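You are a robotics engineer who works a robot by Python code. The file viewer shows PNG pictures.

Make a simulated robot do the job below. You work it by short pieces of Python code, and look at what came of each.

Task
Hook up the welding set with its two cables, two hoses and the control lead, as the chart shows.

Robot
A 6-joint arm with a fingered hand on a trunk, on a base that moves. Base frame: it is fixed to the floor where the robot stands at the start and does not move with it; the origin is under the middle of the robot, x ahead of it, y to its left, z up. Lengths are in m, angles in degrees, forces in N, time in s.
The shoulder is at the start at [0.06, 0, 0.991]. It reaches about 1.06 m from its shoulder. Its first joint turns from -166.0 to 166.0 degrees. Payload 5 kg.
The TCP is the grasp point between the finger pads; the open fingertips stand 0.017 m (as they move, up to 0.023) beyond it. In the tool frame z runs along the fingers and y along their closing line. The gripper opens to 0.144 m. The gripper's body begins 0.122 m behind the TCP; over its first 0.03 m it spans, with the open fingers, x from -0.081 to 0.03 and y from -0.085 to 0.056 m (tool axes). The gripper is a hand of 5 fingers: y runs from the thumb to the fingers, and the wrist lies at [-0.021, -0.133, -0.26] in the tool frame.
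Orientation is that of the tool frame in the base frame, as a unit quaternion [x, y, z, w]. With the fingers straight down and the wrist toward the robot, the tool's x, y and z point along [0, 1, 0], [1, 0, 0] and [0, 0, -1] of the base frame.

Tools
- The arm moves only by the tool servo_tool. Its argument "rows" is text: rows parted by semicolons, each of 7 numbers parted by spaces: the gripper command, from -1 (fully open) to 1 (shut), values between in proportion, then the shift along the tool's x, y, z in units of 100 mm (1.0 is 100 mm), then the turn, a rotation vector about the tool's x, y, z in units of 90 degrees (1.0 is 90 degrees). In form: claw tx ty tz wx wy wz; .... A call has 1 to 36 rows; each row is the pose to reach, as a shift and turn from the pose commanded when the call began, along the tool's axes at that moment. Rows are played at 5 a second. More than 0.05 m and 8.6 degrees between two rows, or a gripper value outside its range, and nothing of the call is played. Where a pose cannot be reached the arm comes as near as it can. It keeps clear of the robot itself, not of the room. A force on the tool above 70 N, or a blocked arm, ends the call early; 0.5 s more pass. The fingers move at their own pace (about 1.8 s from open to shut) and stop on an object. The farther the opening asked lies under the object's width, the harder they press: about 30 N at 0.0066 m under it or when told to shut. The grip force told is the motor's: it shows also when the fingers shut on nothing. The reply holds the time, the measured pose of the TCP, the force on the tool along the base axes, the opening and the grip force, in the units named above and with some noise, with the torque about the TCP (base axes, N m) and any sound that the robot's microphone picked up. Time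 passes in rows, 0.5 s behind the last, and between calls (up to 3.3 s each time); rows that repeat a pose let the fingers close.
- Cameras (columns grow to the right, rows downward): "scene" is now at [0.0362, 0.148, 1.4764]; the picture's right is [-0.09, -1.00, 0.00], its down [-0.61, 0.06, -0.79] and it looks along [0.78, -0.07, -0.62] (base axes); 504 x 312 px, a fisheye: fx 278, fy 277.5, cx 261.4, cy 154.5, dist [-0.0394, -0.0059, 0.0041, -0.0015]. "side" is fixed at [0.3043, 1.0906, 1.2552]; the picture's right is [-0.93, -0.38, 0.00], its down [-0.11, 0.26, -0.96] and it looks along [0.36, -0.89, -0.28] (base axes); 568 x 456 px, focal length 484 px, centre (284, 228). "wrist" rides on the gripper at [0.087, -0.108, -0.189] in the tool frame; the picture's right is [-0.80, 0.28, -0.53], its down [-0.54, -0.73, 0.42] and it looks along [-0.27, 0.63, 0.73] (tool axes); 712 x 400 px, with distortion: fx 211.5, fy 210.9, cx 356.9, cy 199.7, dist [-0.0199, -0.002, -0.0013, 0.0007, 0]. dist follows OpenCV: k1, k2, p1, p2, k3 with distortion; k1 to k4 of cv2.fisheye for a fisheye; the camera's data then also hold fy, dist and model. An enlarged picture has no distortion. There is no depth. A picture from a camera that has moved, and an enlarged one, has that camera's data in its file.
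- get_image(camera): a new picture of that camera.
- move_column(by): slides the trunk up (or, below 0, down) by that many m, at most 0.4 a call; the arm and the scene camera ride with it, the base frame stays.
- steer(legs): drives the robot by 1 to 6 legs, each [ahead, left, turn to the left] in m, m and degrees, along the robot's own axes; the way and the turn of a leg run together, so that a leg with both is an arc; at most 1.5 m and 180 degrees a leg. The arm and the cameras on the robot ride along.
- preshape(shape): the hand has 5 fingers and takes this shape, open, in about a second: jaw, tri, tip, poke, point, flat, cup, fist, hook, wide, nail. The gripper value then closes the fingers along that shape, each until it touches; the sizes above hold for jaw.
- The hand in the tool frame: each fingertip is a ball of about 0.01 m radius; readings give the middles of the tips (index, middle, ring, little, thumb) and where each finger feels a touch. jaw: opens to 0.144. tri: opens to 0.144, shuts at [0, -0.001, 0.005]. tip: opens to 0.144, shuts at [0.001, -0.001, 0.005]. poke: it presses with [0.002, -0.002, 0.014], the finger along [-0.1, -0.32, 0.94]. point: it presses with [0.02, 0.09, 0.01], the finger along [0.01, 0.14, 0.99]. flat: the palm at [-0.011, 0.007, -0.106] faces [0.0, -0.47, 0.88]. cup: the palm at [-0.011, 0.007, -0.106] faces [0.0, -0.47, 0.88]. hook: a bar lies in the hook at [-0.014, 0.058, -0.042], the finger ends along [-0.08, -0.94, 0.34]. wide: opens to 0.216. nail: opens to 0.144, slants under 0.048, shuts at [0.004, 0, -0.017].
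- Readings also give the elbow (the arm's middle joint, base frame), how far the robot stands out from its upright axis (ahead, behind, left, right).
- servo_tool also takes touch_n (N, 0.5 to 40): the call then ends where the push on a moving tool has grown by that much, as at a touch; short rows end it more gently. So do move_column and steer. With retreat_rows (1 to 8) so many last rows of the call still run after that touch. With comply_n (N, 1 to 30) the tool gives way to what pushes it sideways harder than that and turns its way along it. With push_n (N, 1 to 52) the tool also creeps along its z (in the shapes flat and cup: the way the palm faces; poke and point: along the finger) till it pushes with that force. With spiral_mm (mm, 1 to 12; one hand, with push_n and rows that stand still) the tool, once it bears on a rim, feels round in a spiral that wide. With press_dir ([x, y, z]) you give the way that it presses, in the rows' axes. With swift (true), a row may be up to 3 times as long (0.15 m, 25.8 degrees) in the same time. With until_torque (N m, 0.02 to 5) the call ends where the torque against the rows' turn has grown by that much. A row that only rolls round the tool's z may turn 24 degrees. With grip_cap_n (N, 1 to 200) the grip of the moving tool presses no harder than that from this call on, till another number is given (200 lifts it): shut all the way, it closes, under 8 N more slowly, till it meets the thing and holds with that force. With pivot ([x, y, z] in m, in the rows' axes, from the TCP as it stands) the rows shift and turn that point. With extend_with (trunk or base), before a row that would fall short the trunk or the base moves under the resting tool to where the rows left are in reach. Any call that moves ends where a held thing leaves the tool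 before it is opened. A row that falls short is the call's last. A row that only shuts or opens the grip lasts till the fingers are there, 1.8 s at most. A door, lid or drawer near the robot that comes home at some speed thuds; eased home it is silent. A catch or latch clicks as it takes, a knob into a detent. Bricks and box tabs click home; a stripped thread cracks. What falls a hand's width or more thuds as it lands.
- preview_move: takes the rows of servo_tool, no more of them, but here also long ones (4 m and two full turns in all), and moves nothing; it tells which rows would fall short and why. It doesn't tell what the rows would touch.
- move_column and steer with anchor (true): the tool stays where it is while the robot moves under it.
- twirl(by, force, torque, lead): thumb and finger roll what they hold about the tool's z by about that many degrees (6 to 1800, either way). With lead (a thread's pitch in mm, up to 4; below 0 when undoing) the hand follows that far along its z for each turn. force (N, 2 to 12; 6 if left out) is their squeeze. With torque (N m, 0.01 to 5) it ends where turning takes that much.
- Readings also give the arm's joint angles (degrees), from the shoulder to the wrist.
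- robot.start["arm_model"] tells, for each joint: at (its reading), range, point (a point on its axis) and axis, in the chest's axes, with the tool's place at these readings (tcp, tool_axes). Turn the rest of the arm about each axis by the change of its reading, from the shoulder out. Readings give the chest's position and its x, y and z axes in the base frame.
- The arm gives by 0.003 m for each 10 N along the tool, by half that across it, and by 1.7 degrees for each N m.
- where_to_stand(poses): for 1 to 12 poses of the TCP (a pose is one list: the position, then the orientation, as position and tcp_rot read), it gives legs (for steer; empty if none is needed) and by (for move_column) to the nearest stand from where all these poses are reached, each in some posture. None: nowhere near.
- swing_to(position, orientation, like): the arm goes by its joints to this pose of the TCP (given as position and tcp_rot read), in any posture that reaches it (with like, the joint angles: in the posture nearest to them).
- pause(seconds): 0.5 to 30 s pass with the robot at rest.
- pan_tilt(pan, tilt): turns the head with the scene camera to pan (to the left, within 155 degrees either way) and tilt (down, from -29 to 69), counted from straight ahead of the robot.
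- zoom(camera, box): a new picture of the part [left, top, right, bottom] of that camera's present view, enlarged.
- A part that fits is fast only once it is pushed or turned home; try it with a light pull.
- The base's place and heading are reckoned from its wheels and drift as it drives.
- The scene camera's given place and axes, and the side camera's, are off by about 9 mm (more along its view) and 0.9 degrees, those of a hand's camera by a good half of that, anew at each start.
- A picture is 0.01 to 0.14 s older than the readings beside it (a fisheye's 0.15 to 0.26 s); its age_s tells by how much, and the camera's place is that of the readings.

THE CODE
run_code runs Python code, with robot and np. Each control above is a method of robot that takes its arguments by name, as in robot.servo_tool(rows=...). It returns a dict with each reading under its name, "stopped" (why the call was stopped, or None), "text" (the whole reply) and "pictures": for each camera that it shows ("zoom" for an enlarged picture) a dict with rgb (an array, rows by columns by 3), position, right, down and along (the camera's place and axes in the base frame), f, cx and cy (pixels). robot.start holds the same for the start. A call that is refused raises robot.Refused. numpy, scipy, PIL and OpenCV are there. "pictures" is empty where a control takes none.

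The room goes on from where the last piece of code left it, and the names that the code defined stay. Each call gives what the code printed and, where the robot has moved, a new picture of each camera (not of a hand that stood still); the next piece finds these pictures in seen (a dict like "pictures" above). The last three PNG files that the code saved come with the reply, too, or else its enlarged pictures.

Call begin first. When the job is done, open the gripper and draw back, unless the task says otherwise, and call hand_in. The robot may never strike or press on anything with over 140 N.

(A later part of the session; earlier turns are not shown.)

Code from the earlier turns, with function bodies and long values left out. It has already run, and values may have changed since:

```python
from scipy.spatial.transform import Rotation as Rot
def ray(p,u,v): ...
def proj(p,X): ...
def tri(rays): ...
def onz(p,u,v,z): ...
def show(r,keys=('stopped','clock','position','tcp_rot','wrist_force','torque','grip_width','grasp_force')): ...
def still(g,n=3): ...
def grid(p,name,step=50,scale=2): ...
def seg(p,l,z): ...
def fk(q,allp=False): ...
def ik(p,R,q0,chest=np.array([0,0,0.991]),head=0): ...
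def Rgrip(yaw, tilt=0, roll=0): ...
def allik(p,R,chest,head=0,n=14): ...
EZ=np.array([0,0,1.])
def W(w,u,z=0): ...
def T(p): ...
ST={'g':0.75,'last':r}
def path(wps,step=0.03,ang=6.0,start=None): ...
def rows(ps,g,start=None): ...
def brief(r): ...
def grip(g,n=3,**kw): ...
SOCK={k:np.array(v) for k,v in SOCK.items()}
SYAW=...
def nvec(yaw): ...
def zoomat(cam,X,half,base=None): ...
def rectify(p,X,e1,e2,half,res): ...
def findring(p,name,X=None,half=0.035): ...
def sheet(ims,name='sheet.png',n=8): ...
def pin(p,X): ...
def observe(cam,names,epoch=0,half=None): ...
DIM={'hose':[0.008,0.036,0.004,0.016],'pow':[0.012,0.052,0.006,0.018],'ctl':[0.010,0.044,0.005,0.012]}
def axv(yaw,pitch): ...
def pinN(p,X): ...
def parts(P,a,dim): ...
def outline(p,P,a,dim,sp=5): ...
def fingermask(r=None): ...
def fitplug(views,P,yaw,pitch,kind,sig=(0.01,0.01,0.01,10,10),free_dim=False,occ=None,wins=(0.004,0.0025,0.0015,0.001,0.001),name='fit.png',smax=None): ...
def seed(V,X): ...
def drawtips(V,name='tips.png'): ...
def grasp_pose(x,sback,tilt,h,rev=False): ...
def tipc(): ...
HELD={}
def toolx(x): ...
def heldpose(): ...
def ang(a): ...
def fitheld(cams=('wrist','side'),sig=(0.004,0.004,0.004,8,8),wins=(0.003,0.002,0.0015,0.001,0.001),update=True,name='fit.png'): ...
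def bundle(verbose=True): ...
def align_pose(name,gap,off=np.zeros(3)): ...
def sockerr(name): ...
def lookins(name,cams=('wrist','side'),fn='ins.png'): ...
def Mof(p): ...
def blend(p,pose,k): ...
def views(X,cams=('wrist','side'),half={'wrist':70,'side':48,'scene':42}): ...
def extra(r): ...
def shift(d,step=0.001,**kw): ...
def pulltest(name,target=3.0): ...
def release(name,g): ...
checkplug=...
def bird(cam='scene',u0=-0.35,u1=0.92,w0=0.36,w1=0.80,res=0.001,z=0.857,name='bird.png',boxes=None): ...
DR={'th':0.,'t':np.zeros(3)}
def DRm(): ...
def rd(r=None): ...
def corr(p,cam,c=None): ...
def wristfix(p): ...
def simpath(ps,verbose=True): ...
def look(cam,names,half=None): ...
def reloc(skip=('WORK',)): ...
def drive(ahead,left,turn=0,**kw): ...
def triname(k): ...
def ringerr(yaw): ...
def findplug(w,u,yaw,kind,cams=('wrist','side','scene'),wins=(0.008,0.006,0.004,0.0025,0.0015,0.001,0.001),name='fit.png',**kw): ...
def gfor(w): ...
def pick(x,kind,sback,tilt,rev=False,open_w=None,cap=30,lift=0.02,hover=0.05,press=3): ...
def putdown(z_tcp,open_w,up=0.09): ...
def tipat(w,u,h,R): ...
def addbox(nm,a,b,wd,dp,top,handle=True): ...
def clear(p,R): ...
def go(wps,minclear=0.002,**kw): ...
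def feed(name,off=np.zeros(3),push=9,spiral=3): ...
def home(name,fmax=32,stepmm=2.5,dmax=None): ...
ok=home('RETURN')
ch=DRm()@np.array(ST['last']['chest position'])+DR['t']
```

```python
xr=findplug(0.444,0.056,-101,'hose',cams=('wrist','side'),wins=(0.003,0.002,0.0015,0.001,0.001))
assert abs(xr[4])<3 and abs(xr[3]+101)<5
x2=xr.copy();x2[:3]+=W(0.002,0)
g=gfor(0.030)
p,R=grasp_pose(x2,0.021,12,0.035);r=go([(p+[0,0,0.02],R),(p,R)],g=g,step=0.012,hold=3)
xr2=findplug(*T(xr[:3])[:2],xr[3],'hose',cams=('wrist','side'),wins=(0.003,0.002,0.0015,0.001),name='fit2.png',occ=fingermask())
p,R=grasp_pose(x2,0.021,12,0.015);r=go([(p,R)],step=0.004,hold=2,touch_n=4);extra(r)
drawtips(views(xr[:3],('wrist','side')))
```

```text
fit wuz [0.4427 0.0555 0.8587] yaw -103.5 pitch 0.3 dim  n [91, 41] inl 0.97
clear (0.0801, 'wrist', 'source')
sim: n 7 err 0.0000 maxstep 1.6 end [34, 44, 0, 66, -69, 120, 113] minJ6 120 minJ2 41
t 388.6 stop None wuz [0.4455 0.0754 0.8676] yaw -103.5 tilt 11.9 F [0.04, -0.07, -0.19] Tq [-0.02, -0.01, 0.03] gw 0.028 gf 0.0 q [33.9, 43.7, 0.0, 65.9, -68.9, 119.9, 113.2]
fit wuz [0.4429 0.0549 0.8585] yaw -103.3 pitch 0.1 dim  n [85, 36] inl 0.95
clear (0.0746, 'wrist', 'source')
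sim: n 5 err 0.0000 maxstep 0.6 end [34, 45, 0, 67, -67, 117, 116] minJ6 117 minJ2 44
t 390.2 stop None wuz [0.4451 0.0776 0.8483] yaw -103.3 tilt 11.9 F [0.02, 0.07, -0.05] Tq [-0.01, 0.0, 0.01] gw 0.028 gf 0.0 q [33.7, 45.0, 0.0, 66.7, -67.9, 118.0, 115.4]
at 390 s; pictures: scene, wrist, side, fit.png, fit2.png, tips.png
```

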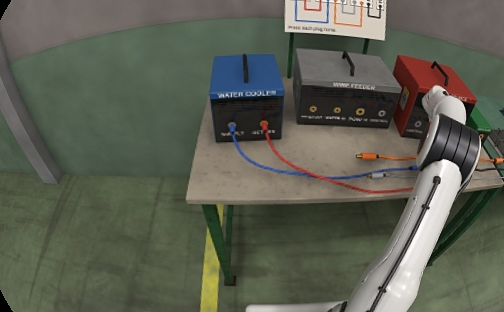

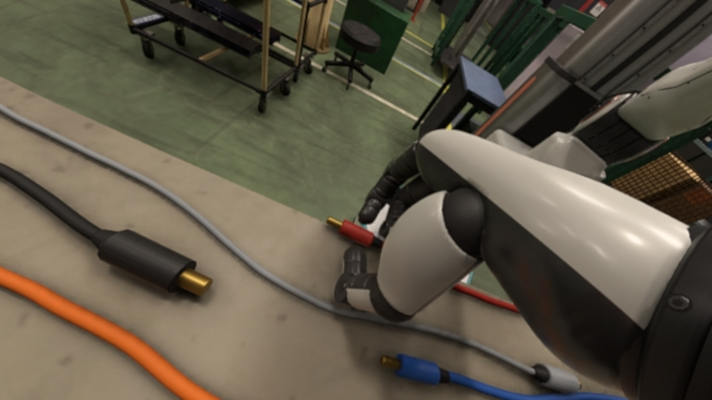

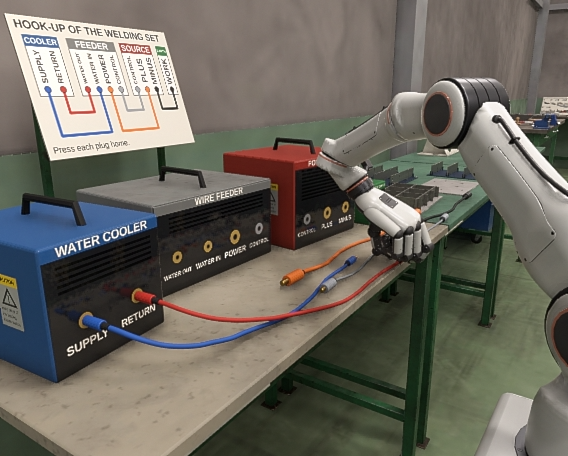

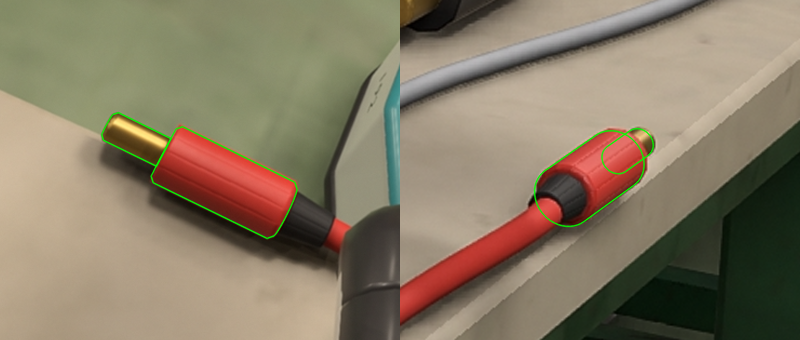

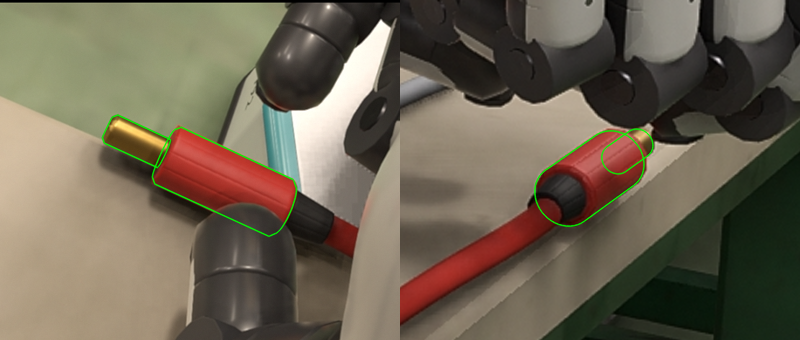

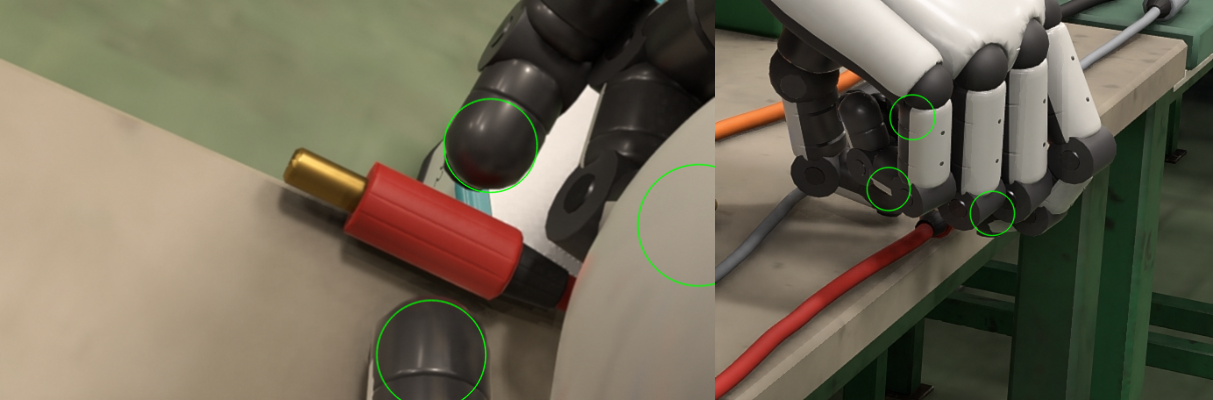

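```python
r=shift(W(0,-0.0015,-0.004),step=0.0015,touch_n=3,hold=2);extra(r)
r=grip(1,10,grip_cap_n=5);extra(r)
HELD.update(kind='hose');HELD['P'],HELD['a']=toolx(xr);HELD['P'][1]=-0.002
r=shift(W(0.006,0.003,0.02),step=0.005);extra(r)
r=grip(1,6,grip_cap_n=30);extra(r)
x=fitheld(wins=(0.004,0.003,0.002,0.0015,0.001),cams=('wrist',),sig=(0.002,0.001,0.002,5,5))
```

```text
clear (0.0723, 'wrist', 'source')
t 391.4 stop None wuz [0.4459 0.076  0.8444] yaw -103.4 tilt 11.9 F [-0.13, -0.08, 0.76] Tq [0.01, -0.07, 0.01] gw 0.0285 gf 0.0 q [33.8, 45.3, 0.0, 66.7, -67.6, 117.4, 115.8]
  | touch: [-, -, -, -, [-0.0019, -0.0168, -0.0061]]
t 394.2 stop None wuz [0.4457 0.076  0.8445] yaw -103.3 tilt 11.9 F [0.23, -0.07, 1.27] Tq [-0.01, -0.03, 0.02] gw 0.0104 gf 5.2 q [33.8, 45.3, 0.0, 66.7, -67.6, 117.4, 115.7]
  | touch: [[0.0039, 0.0058, -0.0153], -, -, -, [0.0018, -0.01, -0.0149]]
clear (0.0711, 'wrist', 'source')
t 395.6 stop None wuz [0.4509 0.0783 0.8641] yaw -103.4 tilt 11.9 F [0.1, 0.8, 0.2] Tq [0.0, 0.04, -0.01] gw 0.0104 gf 2.6 q [33.3, 44.9, 0.0, 64.5, -69.7, 121.3, 112.7]
  | touch: [[0.004, 0.0062, -0.0156], -, -, -, [0.0036, -0.0098, -0.0152]]
t 396.8 stop None wuz [0.4508 0.0781 0.8639] yaw -103.4 tilt 12.0 F [0.0, 0.15, -0.46] Tq [-0.03, -0.02, -0.04] gw 0.0095 gf 13.4 q [33.3, 44.9, 0.0, 64.5, -69.7, 121.2, 112.7]
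  | touch: [[0.0037, 0.0065, -0.0149], -, -, -, [0.0038, -0.0104, -0.0166]]
fit wuz [0.453  0.0602 0.8789] yaw -101.2 pitch 3.2 dim  n [76] inl 1.0
 in tool [ 20.5892  -2.3868 -10.9241] [ 0.9877 -0.0383  0.1517] change mm [-2.449  -0.3868 -1.2845] deg 3.6
at 397 s; pictures: scene, wrist, side, fit.png
```

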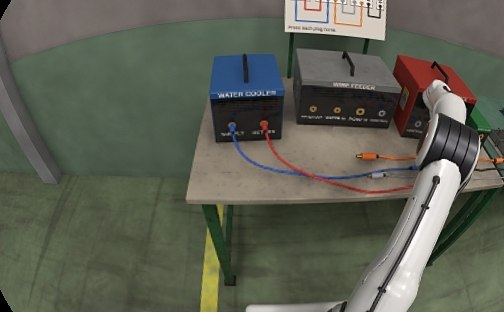

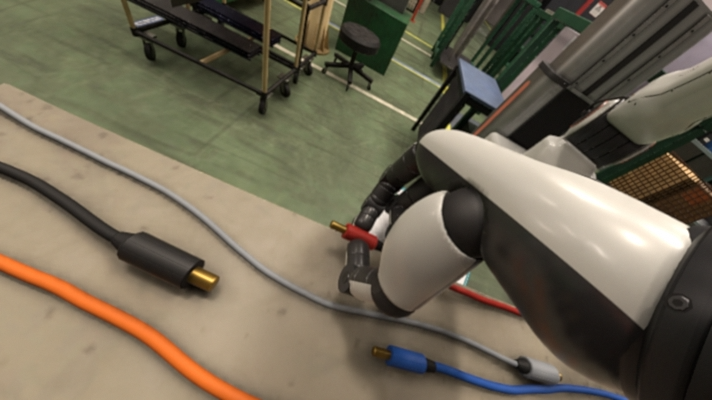

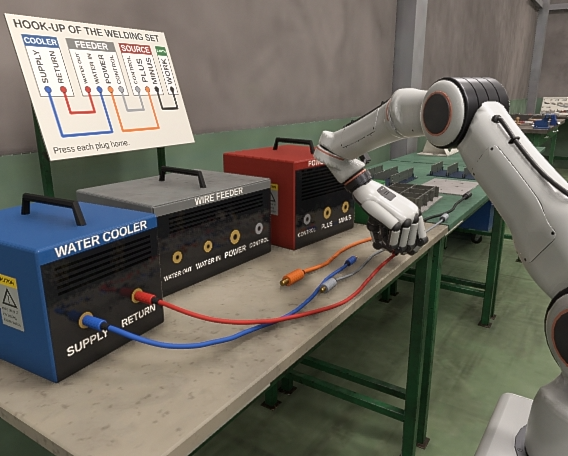

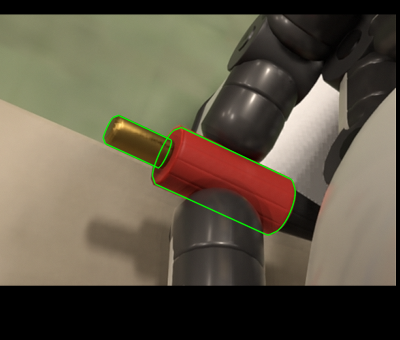

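```python
r=go([(W(0.46,0.11,0.93),Rgrip(-100,12)),(W(0.50,0.22,0.99),Rgrip(-80,12)),(W(0.57,0.35,1.0),Rgrip(-45,11))],step=0.012,ang=4)
r=go([(W(0.63,0.45,0.98),Rgrip(-22,10)),(W(0.65,0.495,0.94),Rgrip(-16,9))],step=0.012,ang=4);extra(r)
ims=look('wrist',['WOUT','WIN','POWER']);reloc()
x=fitheld(sig=(0.002,0.002,0.002,5,5))
```

```text
clear (0.0788, 'wrist', 'source')
sim: n 31 err 0.0000 maxstep 1.4 end [2, 19, 0, 85, -71, 108, 95] minJ6 108 minJ2 19
t 404.0 stop None wuz [0.5693 0.351  0.9994] yaw -45.2 tilt 11.5 F [-1.3, -0.4, -0.3] Tq [-0.03, 0.01, 0.01] gw 0.0083 gf 13.5 q [2.3, 18.8, 0.0, 85.4, -70.9, 107.0, 95.5]
clear (0.0368, 'thumbMCP', 'cooler')
sim: n 16 err 0.0000 maxstep 1.2 end [-11, 25, 0, 85, -66, 91, 92] minJ6 91 minJ2 19
t 408.0 stop None wuz [0.6491 0.4956 0.9385] yaw -15.9 tilt 8.8 F [0.3, -0.7, -0.3] Tq [0.01, 0.0, 0.02] gw 0.0084 gf 13.0 q [-10.5, 24.8, 0.0, 84.9, -65.7, 90.2, 91.8]
  | touch: [[0.0045, 0.0057, -0.0151], -, -, -, [0.0035, -0.0086, -0.0164]]
drift deg -0.47 [0.0046 0.0076 0.    ] res [('s', 'RETURN', 0.6), ('s', 'WOUT', 0.5), ('s', 'WIN', 0.3), ('s', 'POWER', 0.3), ('s', 'FCTRL', 0.1), ('w', 'RETURN', 0.3), ('w', 'WOUT', 0.4), ('w', 'WIN', 0.7), ('w', 'RETURN', 1.6), ('w', 'RETURN', 0.3), ('w', 'WOUT', 0.3), ('w', 'WIN', 0.1), ('w', 'POWER', 0.2)]
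fit wuz [0.6689 0.4984 0.9574] yaw -11.1 pitch 15.5 dim  n [71, 9] inl 1.0
 in tool [ 22.0631  -4.2292 -15.6384] [ 0.9897 -0.0812 -0.1178] change mm [ 1.4738 -1.8424 -4.7143] deg 15.7
at 409 s; pictures: scene, wrist, side, fit.png
```

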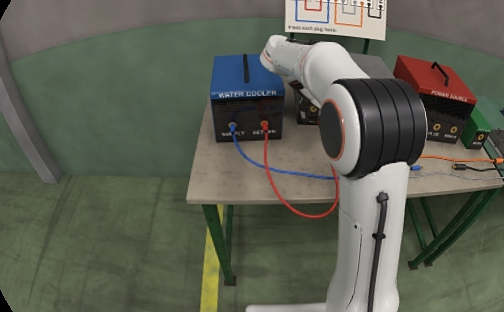

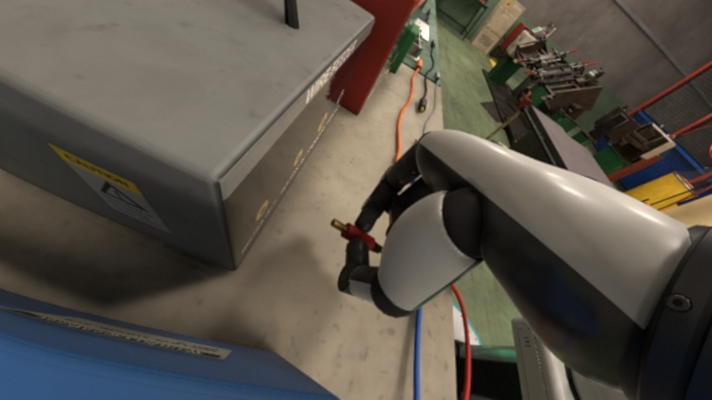

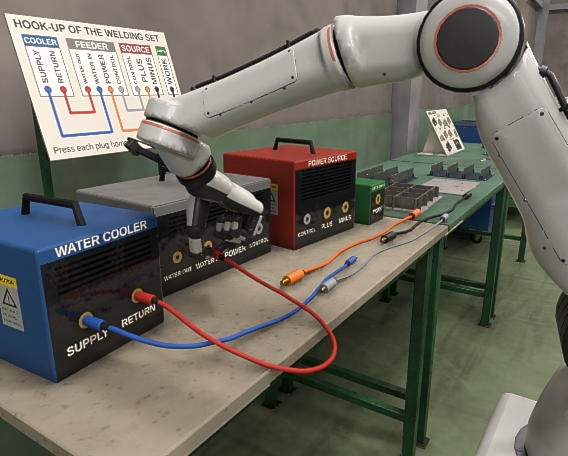

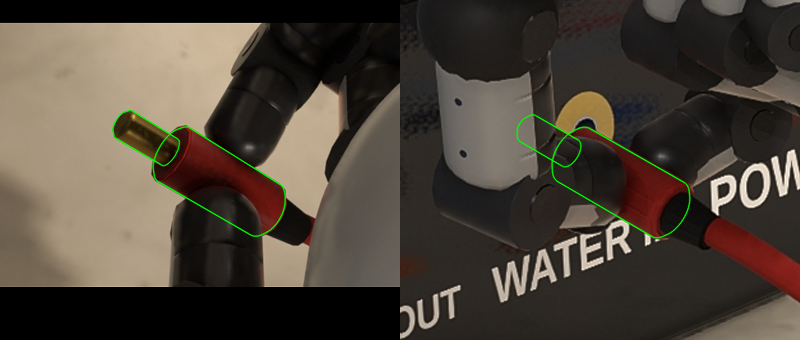

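```python
R=Rgrip(-20,17)
r=go([(W(0.645,0.45,0.90),R),(W(0.645,0.445,0.858),R)],step=0.008,ang=2,touch_n=5)
r=shift([0,0,-0.018],step=0.0012,touch_n=4);extra(r)
HELD['a']=np.array([0.96,-0.08,0.25]);HELD['a']/=np.linalg.norm(HELD['a']);HELD['P']=np.array([0.0205,-0.0035,-0.009])
x=fitheld(sig=(0.003,0.002,0.003,6,10),wins=(0.004,0.003,0.002,0.0015,0.001))
```

```text
clear (0.044, 'cam', 'cooler')
sim: n 14 err 0.0000 maxstep 2.4 end [-7, 25, 0, 98, -67, 72, 116] minJ6 72 minJ2 22
t 413.6 stop None wuz [0.6443 0.4447 0.8597] yaw -19.8 tilt 16.6 F [-0.1, -0.6, 0.7] Tq [-0.03, -0.01, 0.02] gw 0.0081 gf 13.3 q [-6.7, 24.8, 0.0, 98.4, -66.9, 71.8, 115.1]
clear (0.0353, 'cam', 'cooler')
t 416.8 stop stopped in row 13: the force on the tool changed by as much as was asked; the commanded pose now lies on the row's line, as far along as the tool got wuz [0.6448 0.4446 0.848 ] yaw -19.9 tilt 16.6 F [-0.1, -0.8, -0.2] Tq [0.03, 0.04, 0.03] gw 0.0086 gf 28.9 q [-6.7, 25.9, 0.0, 98.6, -67.0, 70.8, 116.4]
  | touch: [[0.0042, 0.006, -0.0152], -, -, -, [0.0042, -0.0092, -0.0156]]
fit wuz [0.6622 0.4464 0.8681] yaw -15.8 pitch 15.8 dim  n [73, 7] inl 0.95
 in tool [ 22.0905  -4.018  -14.4491] [ 0.9976 -0.0685  0.0135] change mm [ 1.5905 -0.518  -5.4491] deg 13.8
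at 417 s; pictures: scene, wrist, side, fit.png
```

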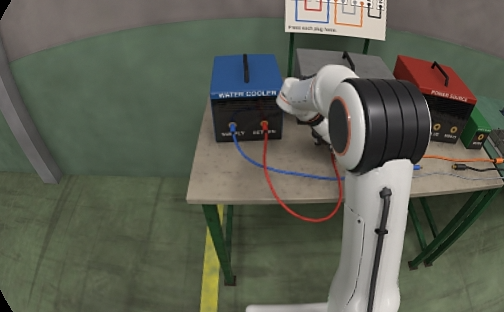

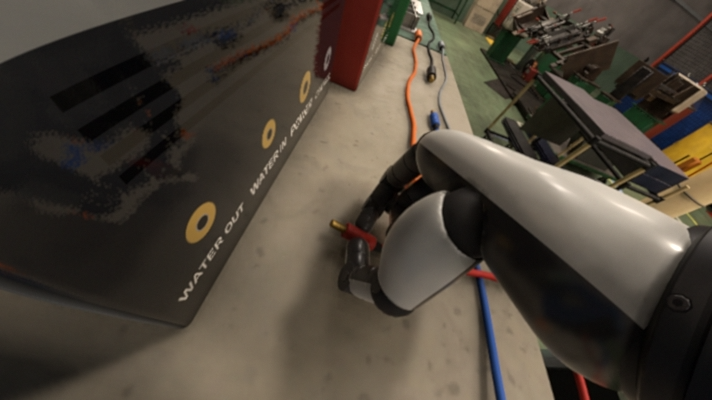

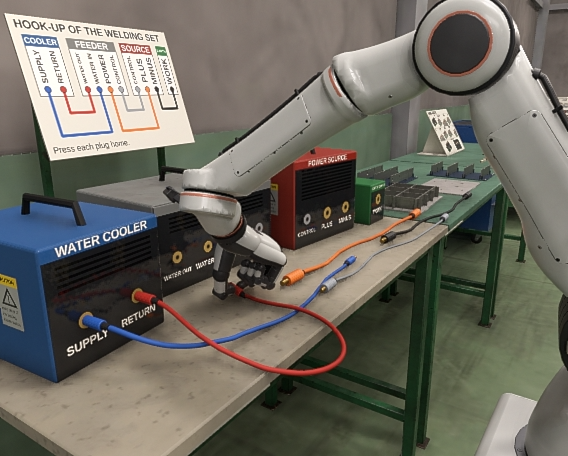

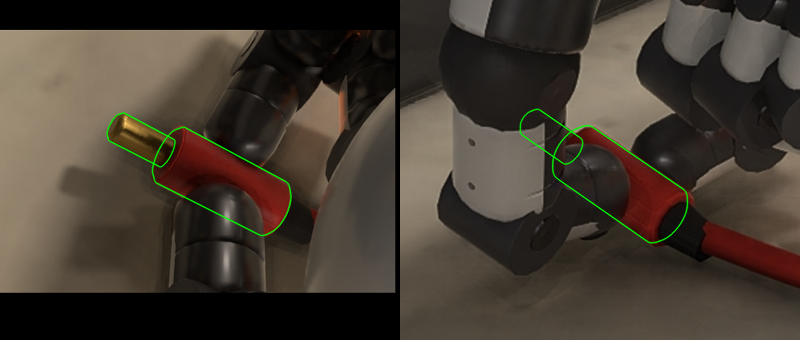

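```python
r=grip(1,4,grip_cap_n=2)
dn=[float(v) for v in rd()[1].T@[0,0,-1]]
r=robot.servo_tool(rows=still(1,5),push_n=3,press_dir=dn);brief(r);extra(r)
r=grip(gfor(0.018),5);extra(r)
P,a=heldpose();xr=findplug(*T(P)[:2],ang(a)[0],'hose',cams=('wrist','side'),wins=(0.005,0.003,0.002,0.0015,0.001),occ=fingermask())
print(toolx(xr))
```

```text
t 417.9 stop None wuz [0.6448 0.4444 0.8479] yaw -19.9 tilt 16.7 F [0.16, -0.2, 0.4] Tq [0.0, 0.02, -0.02] gw 0.0092 gf 3.5 q [-6.6, 25.8, 0.0, 98.7, -67.0, 70.7, 116.5]
t 419.3 stop None wuz [0.6447 0.4436 0.8468] yaw -19.8 tilt 16.9 F [-0.02, 0.44, 2.65] Tq [-0.01, -0.01, 0.02] gw 0.0094 gf 2.0 q [-6.6, 25.9, 0.0, 98.8, -67.1, 70.4, 116.8]
  | touch: [[0.0026, 0.0059, -0.0126], -, -, -, [0.0062, -0.0098, -0.0121]]
t 421.1 stop None wuz [0.6448 0.4444 0.8461] yaw -20.0 tilt 16.8 F [0.25, -0.22, 0.95] Tq [0.01, -0.01, -0.02] gw 0.0184 gf 0.0 q [-6.7, 26.0, 0.0, 98.8, -67.1, 70.5, 116.9]
fit wuz [0.662  0.446  0.8581] yaw -3.6 pitch -0.1 dim  n [76, 18] inl 0.93
(array([ 0.0196, -0.0038, -0.0066]), array([ 0.9181, -0.2823,  0.2782]))
at 421 s; pictures: scene, wrist, side, fit.png
```

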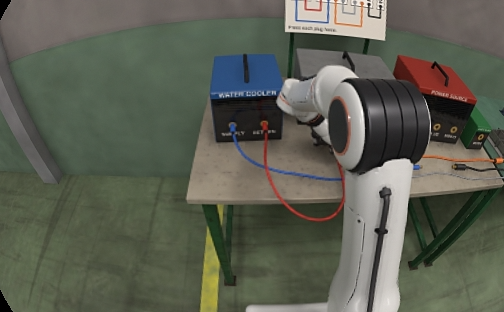

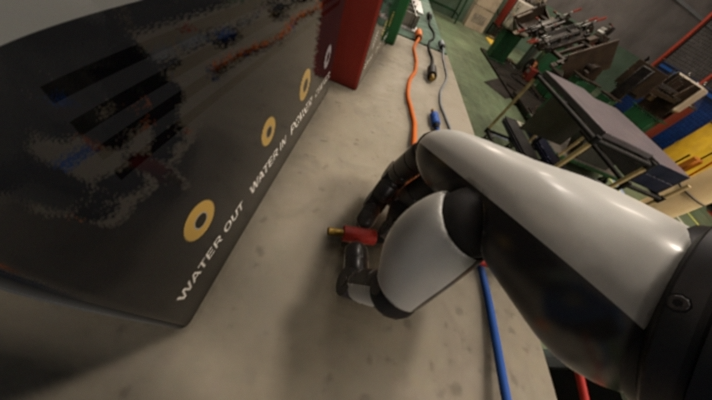

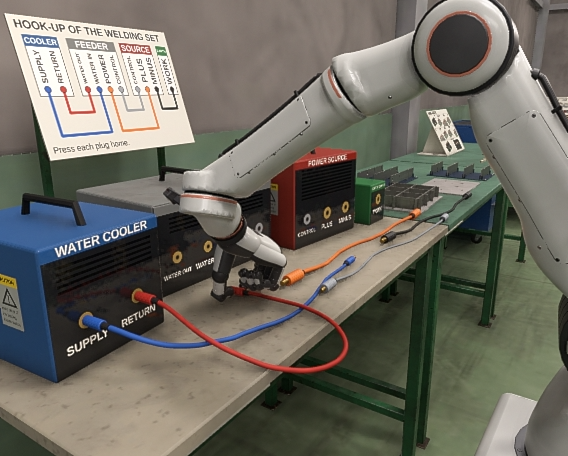

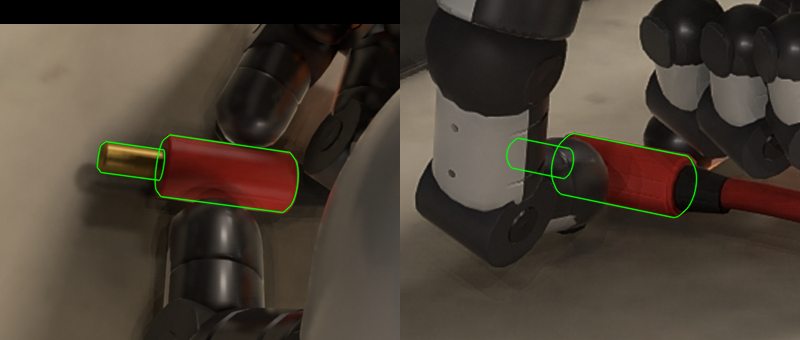

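```python
r=shift([0,0,0.002],quiet=True)
x2=xr.copy();x2[3]=-6
p,R=grasp_pose(x2,0.022,15,0.015);r=go([(p,R)],step=0.002,ang=3,g=gfor(0.020),hold=2)
dn=[float(v) for v in rd()[1].T@[0,0,-1]]
r=robot.servo_tool(rows=still(ST['g'],5),push_n=3,press_dir=dn);brief(r)
r=robot.servo_tool(rows=still(1,7),push_n=3,press_dir=dn,grip_cap_n=5);ST['g']=1;brief(r);extra(r)
HELD['P'],HELD['a']=toolx(x2)
r=grip(1,6,grip_cap_n=200);extra(r)
r=shift([0,0,0.012],step=0.004);extra(r)
x=fitheld(sig=(0.003,0.002,0.002,6,6),wins=(0.004,0.003,0.002,0.0015,0.001),name='fit2.png')
r=go([(W(0.66,0.49,0.912),Rgrip(-16,14))],step=0.008,ang=2);extra(r)
ims=look('wrist',['WOUT','WIN']);reloc()
x=fitheld(sig=(0.002,0.002,0.002,5,5))
```

```text
clear (0.0304, 'cam', 'cooler')
sim: n 5 err 0.0000 maxstep 2.4 end [-5, 21, 0, 105, -67, 59, 110] minJ6 59 minJ2 21
t 423.7 stop None wuz [0.641  0.444  0.8475] yaw -6.1 tilt 15.0 F [0.06, -0.08, 0.0] Tq [0.01, 0.01, -0.05] gw 0.0193 gf 0.1 q [-4.7, 21.5, 0.0, 104.9, -66.7, 58.8, 110.2]
t 425.0 stop None wuz [0.6421 0.444  0.8441] yaw -6.0 tilt 15.0 F [0.11, -0.16, 1.24] Tq [0.02, 0.03, -0.04] gw 0.0202 gf 0.1 q [-4.7, 21.8, 0.0, 105.1, -67.0, 58.4, 110.9]
t 426.6 stop None wuz [0.6412 0.444  0.8428] yaw -6.1 tilt 15.0 F [-0.13, 0.12, 2.65] Tq [0.01, -0.02, -0.02] gw 0.0119 gf 5.0 q [-4.7, 21.9, 0.0, 105.1, -67.0, 58.4, 111.0]
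  | touch: [[0.0022, 0.0066, -0.014], -, -, -, [0.0025, -0.0092, -0.0143]]
t 427.9 stop None wuz [0.6411 0.4438 0.843 ] yaw -6.1 tilt 15.0 F [0.05, 0.1, 3.25] Tq [0.02, 0.0, 0.03] gw 0.009 gf 30.3 q [-4.7, 21.8, 0.0, 105.1, -66.9, 58.4, 110.9]
  | touch: [[0.0039, 0.0068, -0.0146], -, -, -, [0.0019, -0.0084, -0.0159]]
clear (0.034, 'cam', 'cooler')
t 429.1 stop None wuz [0.6407 0.4449 0.8541] yaw -6.1 tilt 15.0 F [0.1, -0.3, -0.5] Tq [0.01, -0.01, 0.0] gw 0.0086 gf 13.2 q [-4.8, 20.9, 0.0, 104.7, -66.4, 59.5, 109.3]
  | touch: [[0.0037, 0.0072, -0.0149], -, -, -, [0.0026, -0.008, -0.0157]]
fit wuz [0.6609 0.4506 0.8687] yaw -2.0 pitch -0.2 dim  n [82, 11] inl 0.92
 in tool [23.8005 -3.3048 -8.7471] [ 0.9625 -0.0724  0.2616] change mm [-0.3897 -3.6578  0.6566] deg 4.0
clear (0.0377, 'cam', 'cooler')
sim: n 10 err 0.0000 maxstep 2.3 end [-10, 25, 0, 90, -66, 81, 103] minJ6 60 minJ2 21
t 431.5 stop None wuz [0.6607 0.4908 0.9126] yaw -15.9 tilt 14.1 F [0.2, 0.2, 0.1] Tq [0.05, -0.03, 0.0] gw 0.0085 gf 13.9 q [-10.5, 24.7, 0.0, 90.0, -66.1, 81.4, 102.7]
  | touch: [[0.0039, 0.007, -0.0141], -, -, -, [0.0032, -0.0081, -0.0161]]
drift deg -0.47 [0.0045 0.0077 0.    ] res [('s', 'RETURN', 0.7), ('s', 'WOUT', 0.6), ('s', 'WIN', 0.4), ('s', 'POWER', 0.4), ('s', 'FCTRL', 0.2), ('w', 'RETURN', 0.4), ('w', 'WOUT', 0.3), ('w', 'WIN', 0.6), ('w', 'RETURN', 1.7), ('w', 'RETURN', 0.2), ('w', 'WOUT', 0.2), ('w', 'WIN', 0.2), ('w', 'POWER', 0.3), ('w', 'WOUT', 0.4), ('w', 'WIN', 0.4)]
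fit wuz [0.6819 0.4923 0.9261] yaw -11.2 pitch 0.5 dim  n [81, 7] inl 0.99
 in tool [23.7675 -2.7936 -8.0037] [ 0.9689 -0.0829  0.2333] change mm [-0.033   0.5112  0.7434] deg 1.8
at 432 s; pictures: scene, wrist, side, fit2.png, fit.png
```

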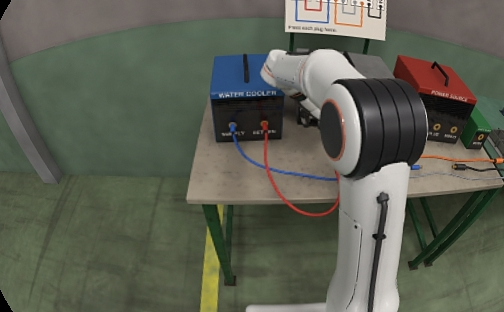

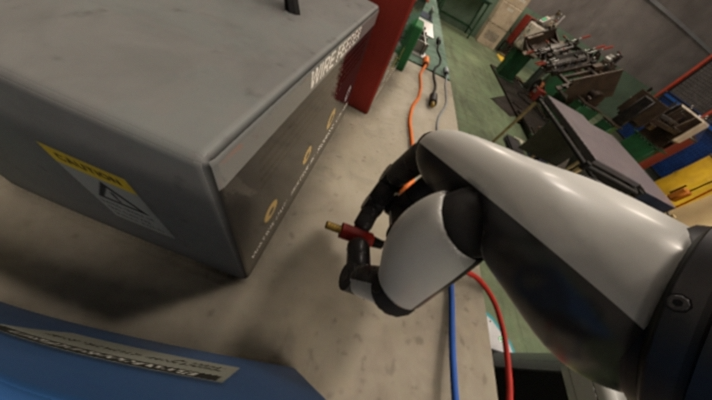

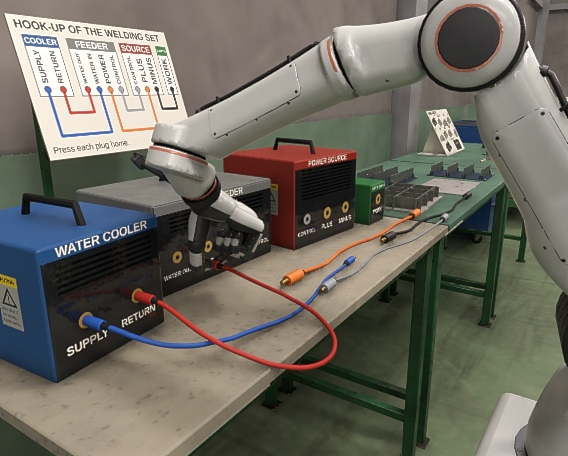

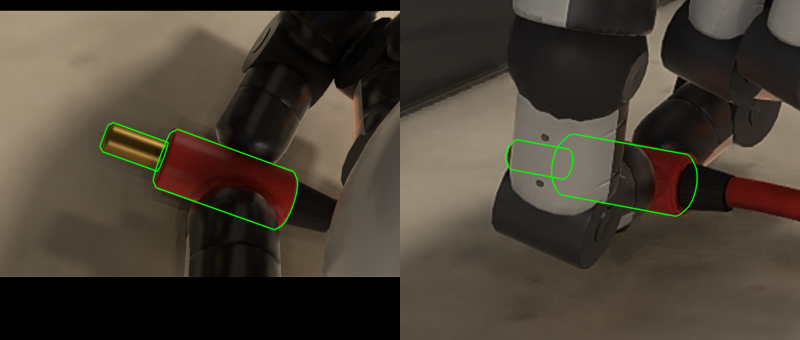

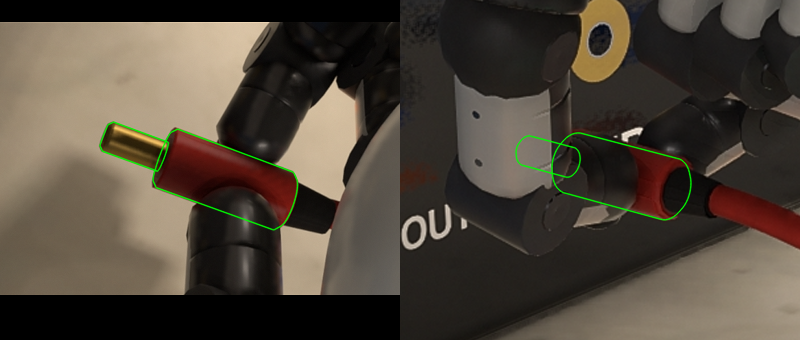

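```python
p,R=align_pose('WOUT',0.022);r=go([(p,R)],step=0.008,hold=2)
x=fitheld(sig=(0.0015,0.0015,0.0015,3,3),name=None)
e=feed('WOUT',off=np.array([0,0,-0.0005]))
ok=False
if e[0]>4: ok=home('WOUT')
print(ok)
V=lookins('WOUT')
```

```text
clear (0.0155, 'wrist', 'cooler')
sim: n 4 err 0.0000 maxstep 2.6 end [-11, 31, 0, 80, -67, 87, 100] minJ6 81 minJ2 25
t 433.1 stop None wuz [0.6899 0.4986 0.9103] yaw -18.9 tilt 13.8 F [0.47, 0.29, -0.27] Tq [0.03, 0.02, 0.05] gw 0.009 gf 13.4 q [-10.8, 30.9, 0.0, 80.7, -66.6, 86.8, 100.6]
fit wuz [0.7117 0.4977 0.9241] yaw -18.6 pitch 0.2 dim  n [83, 8] inl 1.0
 in tool [24.4624 -1.5722 -8.1826] [ 0.9719 -0.0037  0.2352] change mm [ 0.695   1.2215 -0.1789] deg 4.5
before [-4.0303 -0.0961 -0.1415] clear (0.0141, 'wrist', 'cooler')
t 438.4 stop stopped in row 8: the force on the tool changed by as much as was asked; the commanded pose now lies on the row's line, as far along as the tool got wuz [0.7127 0.4982 0.909 ] yaw -14.9 tilt 13.6 F [-3.8, -1.4, -0.3] Tq [0.0, -0.07, -0.03] gw 0.0084 gf 22.4 q [-10.0, 33.0, 0.0, 77.5, -65.4, 83.9, 97.1]
fed [ 0.7319 -0.4965 -1.6662] [-3.8, -1.4, -0.3]
t 441.0 stop stopped in row 4: it sank and bears again, or is held from two sides; the commanded pose is now the measured one wuz [0.7186 0.4969 0.9084] yaw -14.4 tilt 13.7 F [-4.37, -0.35, 0.16] Tq [-0.01, -0.11, -0.02] gw 0.0065 gf 29.9 q [-10.0, 34.0, 0.0, 76.2, -66.2, 84.3, 96.7]
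  | touch: [[0.003, 0.008, -0.0118], -, -, -, [0.0015, -0.0066, -0.0127]]
  | the tool went since the first touch: [0.0055, -0.0016, 0.0005]
spiral [ 6.69   -1.3039 -2.1918]
  f -10.5 lat [-0.2 -0.7  0.9] depth 7.3 tq [-0.07, -0.15, -0.01] gf 30.1 
  f -16.3 lat [-0.2 -0.9  1.2] depth 7.9 tq [-0.07, -0.24, 0.0] gf 29.7 
  f -16.2 lat [-0.6 -2.4  1.6] depth 10.8 tq [-0.01, -0.22, -0.13] gf 29.5 
  f -19.0 lat [-0.5 -1.9  1.2] depth 11.1 tq [0.0, -0.29, -0.11] gf 30.4 
  f -24.5 lat [-0.4 -1.7  3.2] depth 12.2 tq [-0.08, -0.41, -0.17] gf 30.4 
  f -26.4 lat [-0.  -0.1  2.2] depth 13.6 tq [-0.08, -0.42, -0.16] gf 29.9 
  f -29.7 lat [-0.1 -0.3  3. ] depth 15.0 tq [-0.08, -0.44, -0.14] gf 30.2 
  f -32.2 lat [-0.1 -0.5  2.2] depth 18.3 tq [-0.1, -0.44, -0.21] gf 29.7 
False
tip vs socket (in,left,up) mm [18.2892 -1.0726 -0.9431]
at 455 s; pictures: scene, wrist, side, ins.png
```

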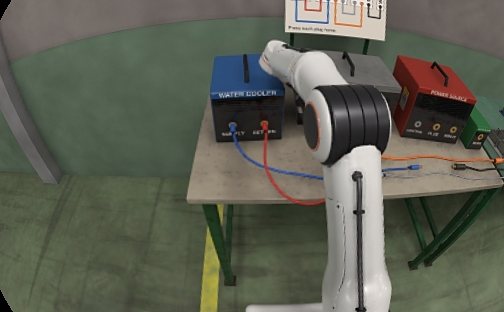

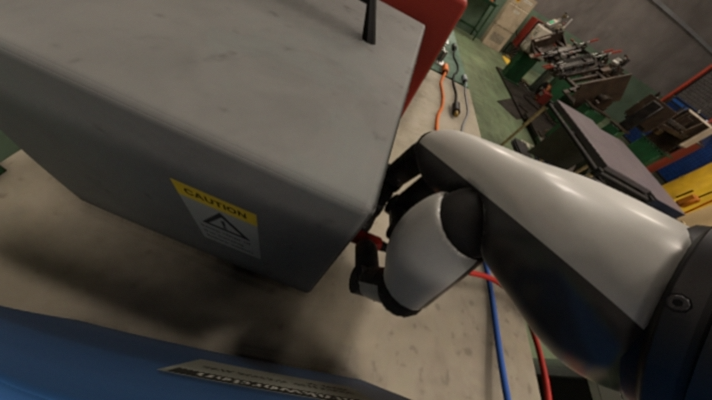

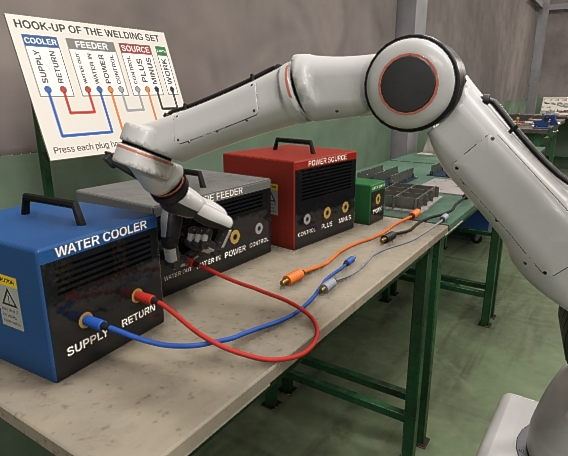

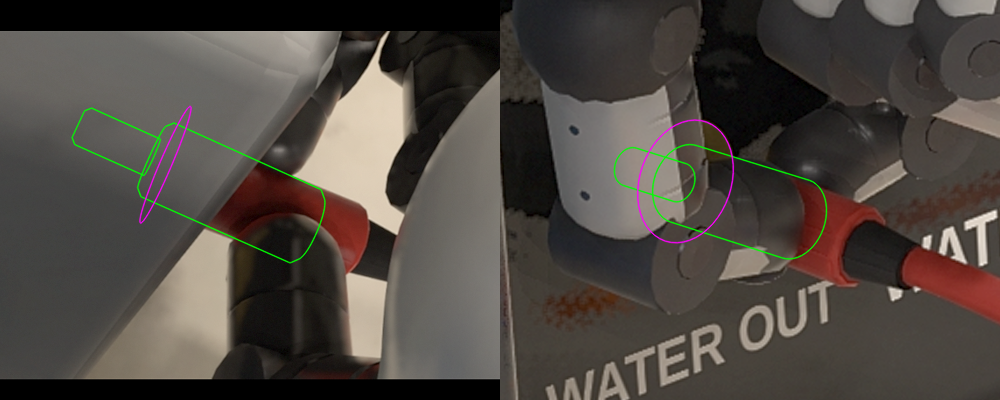

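```python
f=pulltest('WOUT',target=0.3)
extra(ST['last']);brief(ST['last'])
x=fitheld(sig=(0.004,0.003,0.003,6,6),wins=(0.004,0.003,0.002,0.0015,0.001),update=False)
def relsock(x,name,kind):
    n=nvec(SYAW[name]);l=np.cross(EZ,n);a=axv(x[3],x[4])
    for nm,X in(('tip',x[:3]+a*DIM[kind][3]),('rear',x[:3]-a*DIM[kind][1])):
        d=X-SOCK[name];print(nm,np.round(np.array([d@n,d@l,d[2]])*1000,1),end=' ')
    print('dyaw %.1f pitch %.1f'%(x[3]-SYAW[name],x[4]))
relsock(x,'WOUT','hose')
```

```text
axial -20.6 depth 18.1 
  axial -11.4 depth 16.5 
  axial -6.1 depth 15.5 
  axial -0.3 depth 15.3 
  axial 2.7 depth 14.9 
  | touch: [[0.0041, 0.0066, -0.011], -, -, -, [-0.0034, -0.0071, -0.0127]]
t 461.3 stop None wuz [0.7268 0.4969 0.9114] yaw -14.5 tilt 13.6 F [2.24, -2.06, 0.48] Tq [0.05, -0.02, -0.08] gw 0.0069 gf 30.3 q [-9.8, 35.2, 0.0, 73.9, -66.2, 85.2, 95.5]
fit wuz [0.746  0.4975 0.9222] yaw -10.6 pitch 1.5 dim  n [29, 5] inl 0.94
 in tool [21.1354 -1.1909 -5.9481] [ 0.9756 -0.0677  0.2091] change mm [-3.327   0.3813  2.2345] deg 4.0
tip [12.2 -0.4 -1.8] rear [-37.2  -3.4  -3.1] dyaw 3.5 pitch 1.5
at 461 s; pictures: scene, wrist, side, fit.png
```

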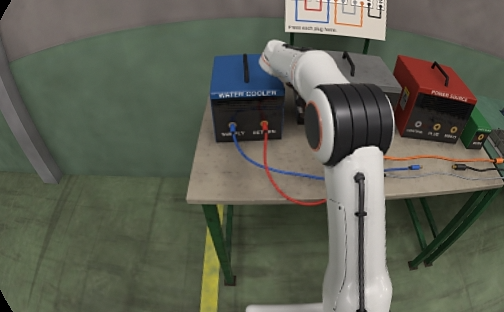

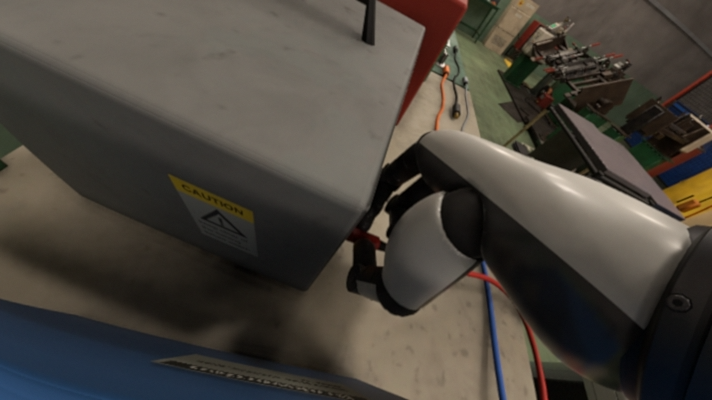

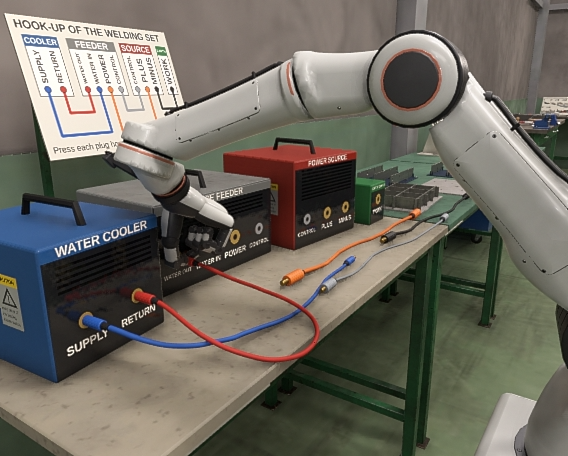

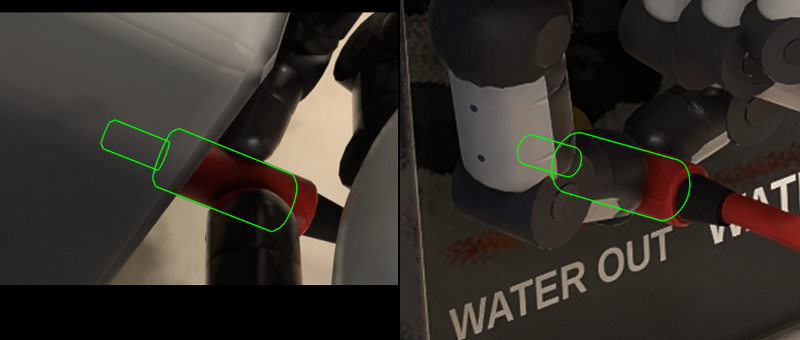

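```python
r=grip(gfor(0.021),6);extra(r);print(r['fingertips'])
n=nvec(SYAW['WOUT'])
r=shift(-n*0.010,step=0.003,hold=2);extra(r)
V=views(SOCK['WOUT']-n*0.025,('wrist','side'),{'wrist':60,'side':48})
x=fitplug(V,SOCK['WOUT']-n*0.008,SYAW['WOUT'],2,'hose',sig=(0.003,0.002,0.002,5,5),occ=fingermask(),wins=(0.003,0.002,0.0015,0.001))
relsock(x,'WOUT','hose')
```

```text
t 463.5 stop None wuz [0.7253 0.4964 0.9098] yaw -14.4 tilt 13.5 F [0.5, -0.41, 0.31] Tq [0.0, 0.01, -0.02] gw 0.0224 gf 0.0 q [-9.8, 35.1, 0.0, 74.2, -66.2, 85.0, 95.6]
[[0.0049, 0.0221, -0.0162], [-0.0123, -0.005, -0.0667], [-0.0354, -0.0108, -0.079], [-0.0526, -0.0119, -0.0876], [0.0021, -0.0228, -0.0181]]
clear (0.0124, 'wrist', 'cooler')
t 464.8 stop None wuz [0.7162 0.4958 0.9105] yaw -14.3 tilt 13.6 F [-0.17, 0.11, -0.27] Tq [-0.04, 0.01, 0.01] gw 0.0224 gf 0.1 q [-10.0, 33.4, 0.0, 77.0, -66.1, 84.1, 96.8]
fit wuz [0.7407 0.497  0.9233] yaw -9.3 pitch 5.9 dim  n [94, 15] inl 0.96
tip [ 6.8 -0.7  0.6] rear [-42.3  -4.8  -4.5] dyaw 4.8 pitch 5.9
at 465 s; pictures: scene, wrist, side, fit.png
```

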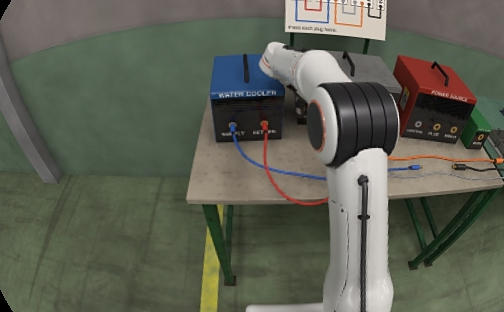

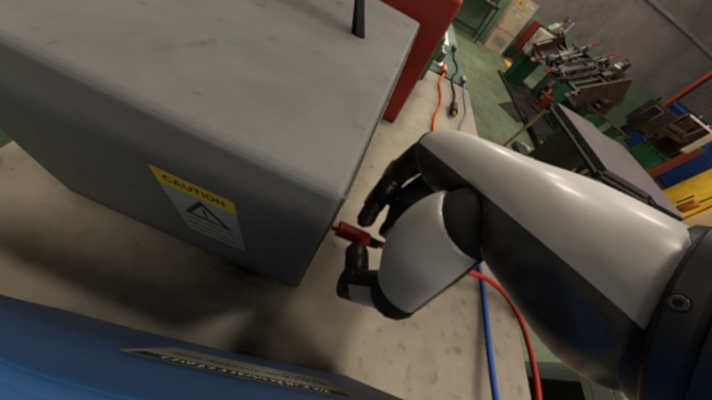

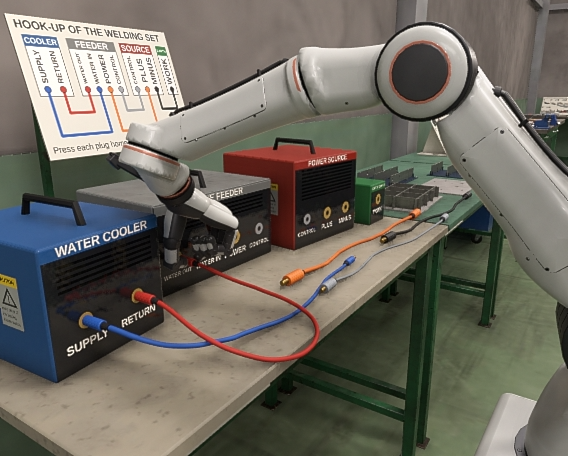

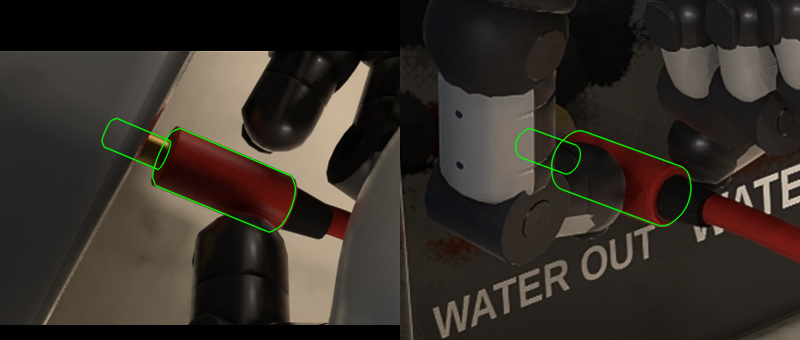

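```python
def regrip(x,kind,sback,tilt,open_w,dz=0.0025):
    a=axv(x[3],x[4]);R=Rgrip(x[3],tilt+x[4]);sh=ST['last']['shape']
    off=np.array([0.0035,-0.001,-0.017+0.001+dz]) if sh=='nail' else np.array([0,0,0.005+dz])
    p=x[:3]-a*sback-R@off
    r=go([(p,R)],g=gfor(open_w),step=0.002,ang=2,hold=2,touch_n=3)
    r=grip(1,8,grip_cap_n=5);extra(r);r=grip(1,5,grip_cap_n=200);extra(r)
    HELD.update(kind=kind);HELD['P'],HELD['a']=toolx(x)
def straighten(name,dyaw=0,dpitch=0,back=0.001):
    n=nvec(SYAW[name]);P,a=heldpose();Lp=DIM[HELD['kind']][3];d=sockerr(name)[0]/1000
    piv=P+a*(Lp-d/2);t=axv(SYAW[name]+dyaw,dpitch);v=np.cross(a,t)
    Q=Rot.from_rotvec(v/np.linalg.norm(v)*np.arctan2(np.linalg.norm(v),a@t)).as_matrix()
    p,R=rd();r=go([(piv+Q@(p-piv)-n*back,Q@R)],step=0.001,ang=0.8,hold=3,minclear=-0.005);return r
regrip(x,'hose',0.022,13,0.022)
x=fitheld(sig=(0.002,0.002,0.002,3,3),name='fit2.png');relsock(x,'WOUT','hose')
r=straighten('WOUT',dyaw=-1)
x=fitheld(sig=(0.002,0.002,0.002,3,3));relsock(x,'WOUT','hose')
```

```text
clear (0.0175, 'wrist', 'cooler')
sim: n 4 err 0.0000 maxstep 3.2 end [-9, 29, 0, 86, -66, 71, 105] minJ6 71 minJ2 29
t 466.2 stop None wuz [0.7189 0.4964 0.9073] yaw -9.6 tilt 18.5 F [0.01, -0.03, 0.29] Tq [-0.02, -0.04, 0.01] gw 0.0229 gf 0.1 q [-9.6, 29.1, 0.0, 85.3, -65.7, 72.2, 104.1]
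t 468.6 stop None wuz [0.7188 0.4962 0.9074] yaw -9.7 tilt 18.5 F [-0.3, -0.19, 0.3] Tq [0.04, 0.0, -0.02] gw 0.0105 gf 5.6 q [-9.6, 29.1, 0.0, 85.3, -65.7, 72.3, 104.1]
  | touch: [[0.005, 0.0071, -0.0163], -, -, -, [0.0029, -0.0087, -0.0171]]
t 469.7 stop None wuz [0.7181 0.495  0.9062] yaw -9.9 tilt 18.5 F [-1.08, -0.19, 0.1] Tq [0.02, -0.02, -0.09] gw 0.0088 gf 30.4 q [-9.6, 29.1, 0.0, 85.3, -65.7, 72.3, 104.2]
  | touch: [[0.006, 0.0068, -0.0161], -, -, -, [0.0035, -0.0074, -0.0167]]
fit wuz [0.7399 0.4983 0.9253] yaw -8.0 pitch 7.5 dim  n [84, 6] inl 0.94
 in tool [ 26.8791  -2.2842 -11.1391] [ 0.9811 -0.0321  0.1906] change mm [-0.1215 -1.3679 -2.0992] deg 2.1
tip [5.8 0.9 2.9] rear [-42.9  -4.3  -3.6] dyaw 6.1 pitch 7.5
clear (0.0105, 'wrist', 'cooler')
sim: n 13 err 0.0000 maxstep 1.5 end [-10, 36, 0, 72, -66, 91, 93] minJ6 72 minJ2 29
t 473.0 stop None wuz [0.716  0.4999 0.9112] yaw -16.8 tilt 10.9 F [-0.76, -1.99, -0.74] Tq [0.04, 0.02, -0.06] gw 0.0081 gf 29.4 q [-10.0, 36.2, 0.0, 71.8, -66.2, 90.4, 92.5]
fit wuz [0.7401 0.5001 0.9263] yaw -13.0 pitch 0.5 dim  n [42, 6] inl 0.94
 in tool [ 26.4807  -2.0296 -10.2777] [ 0.9815 -0.0641  0.1805] change mm [-0.3984  0.2545  0.8613] deg 1.9
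tip [6.3 1.4 2.1] rear [-43.2   0.5   1.7] dyaw 1.1 pitch 0.5
at 473 s; pictures: scene, wrist, side, fit2.png, fit.png
```

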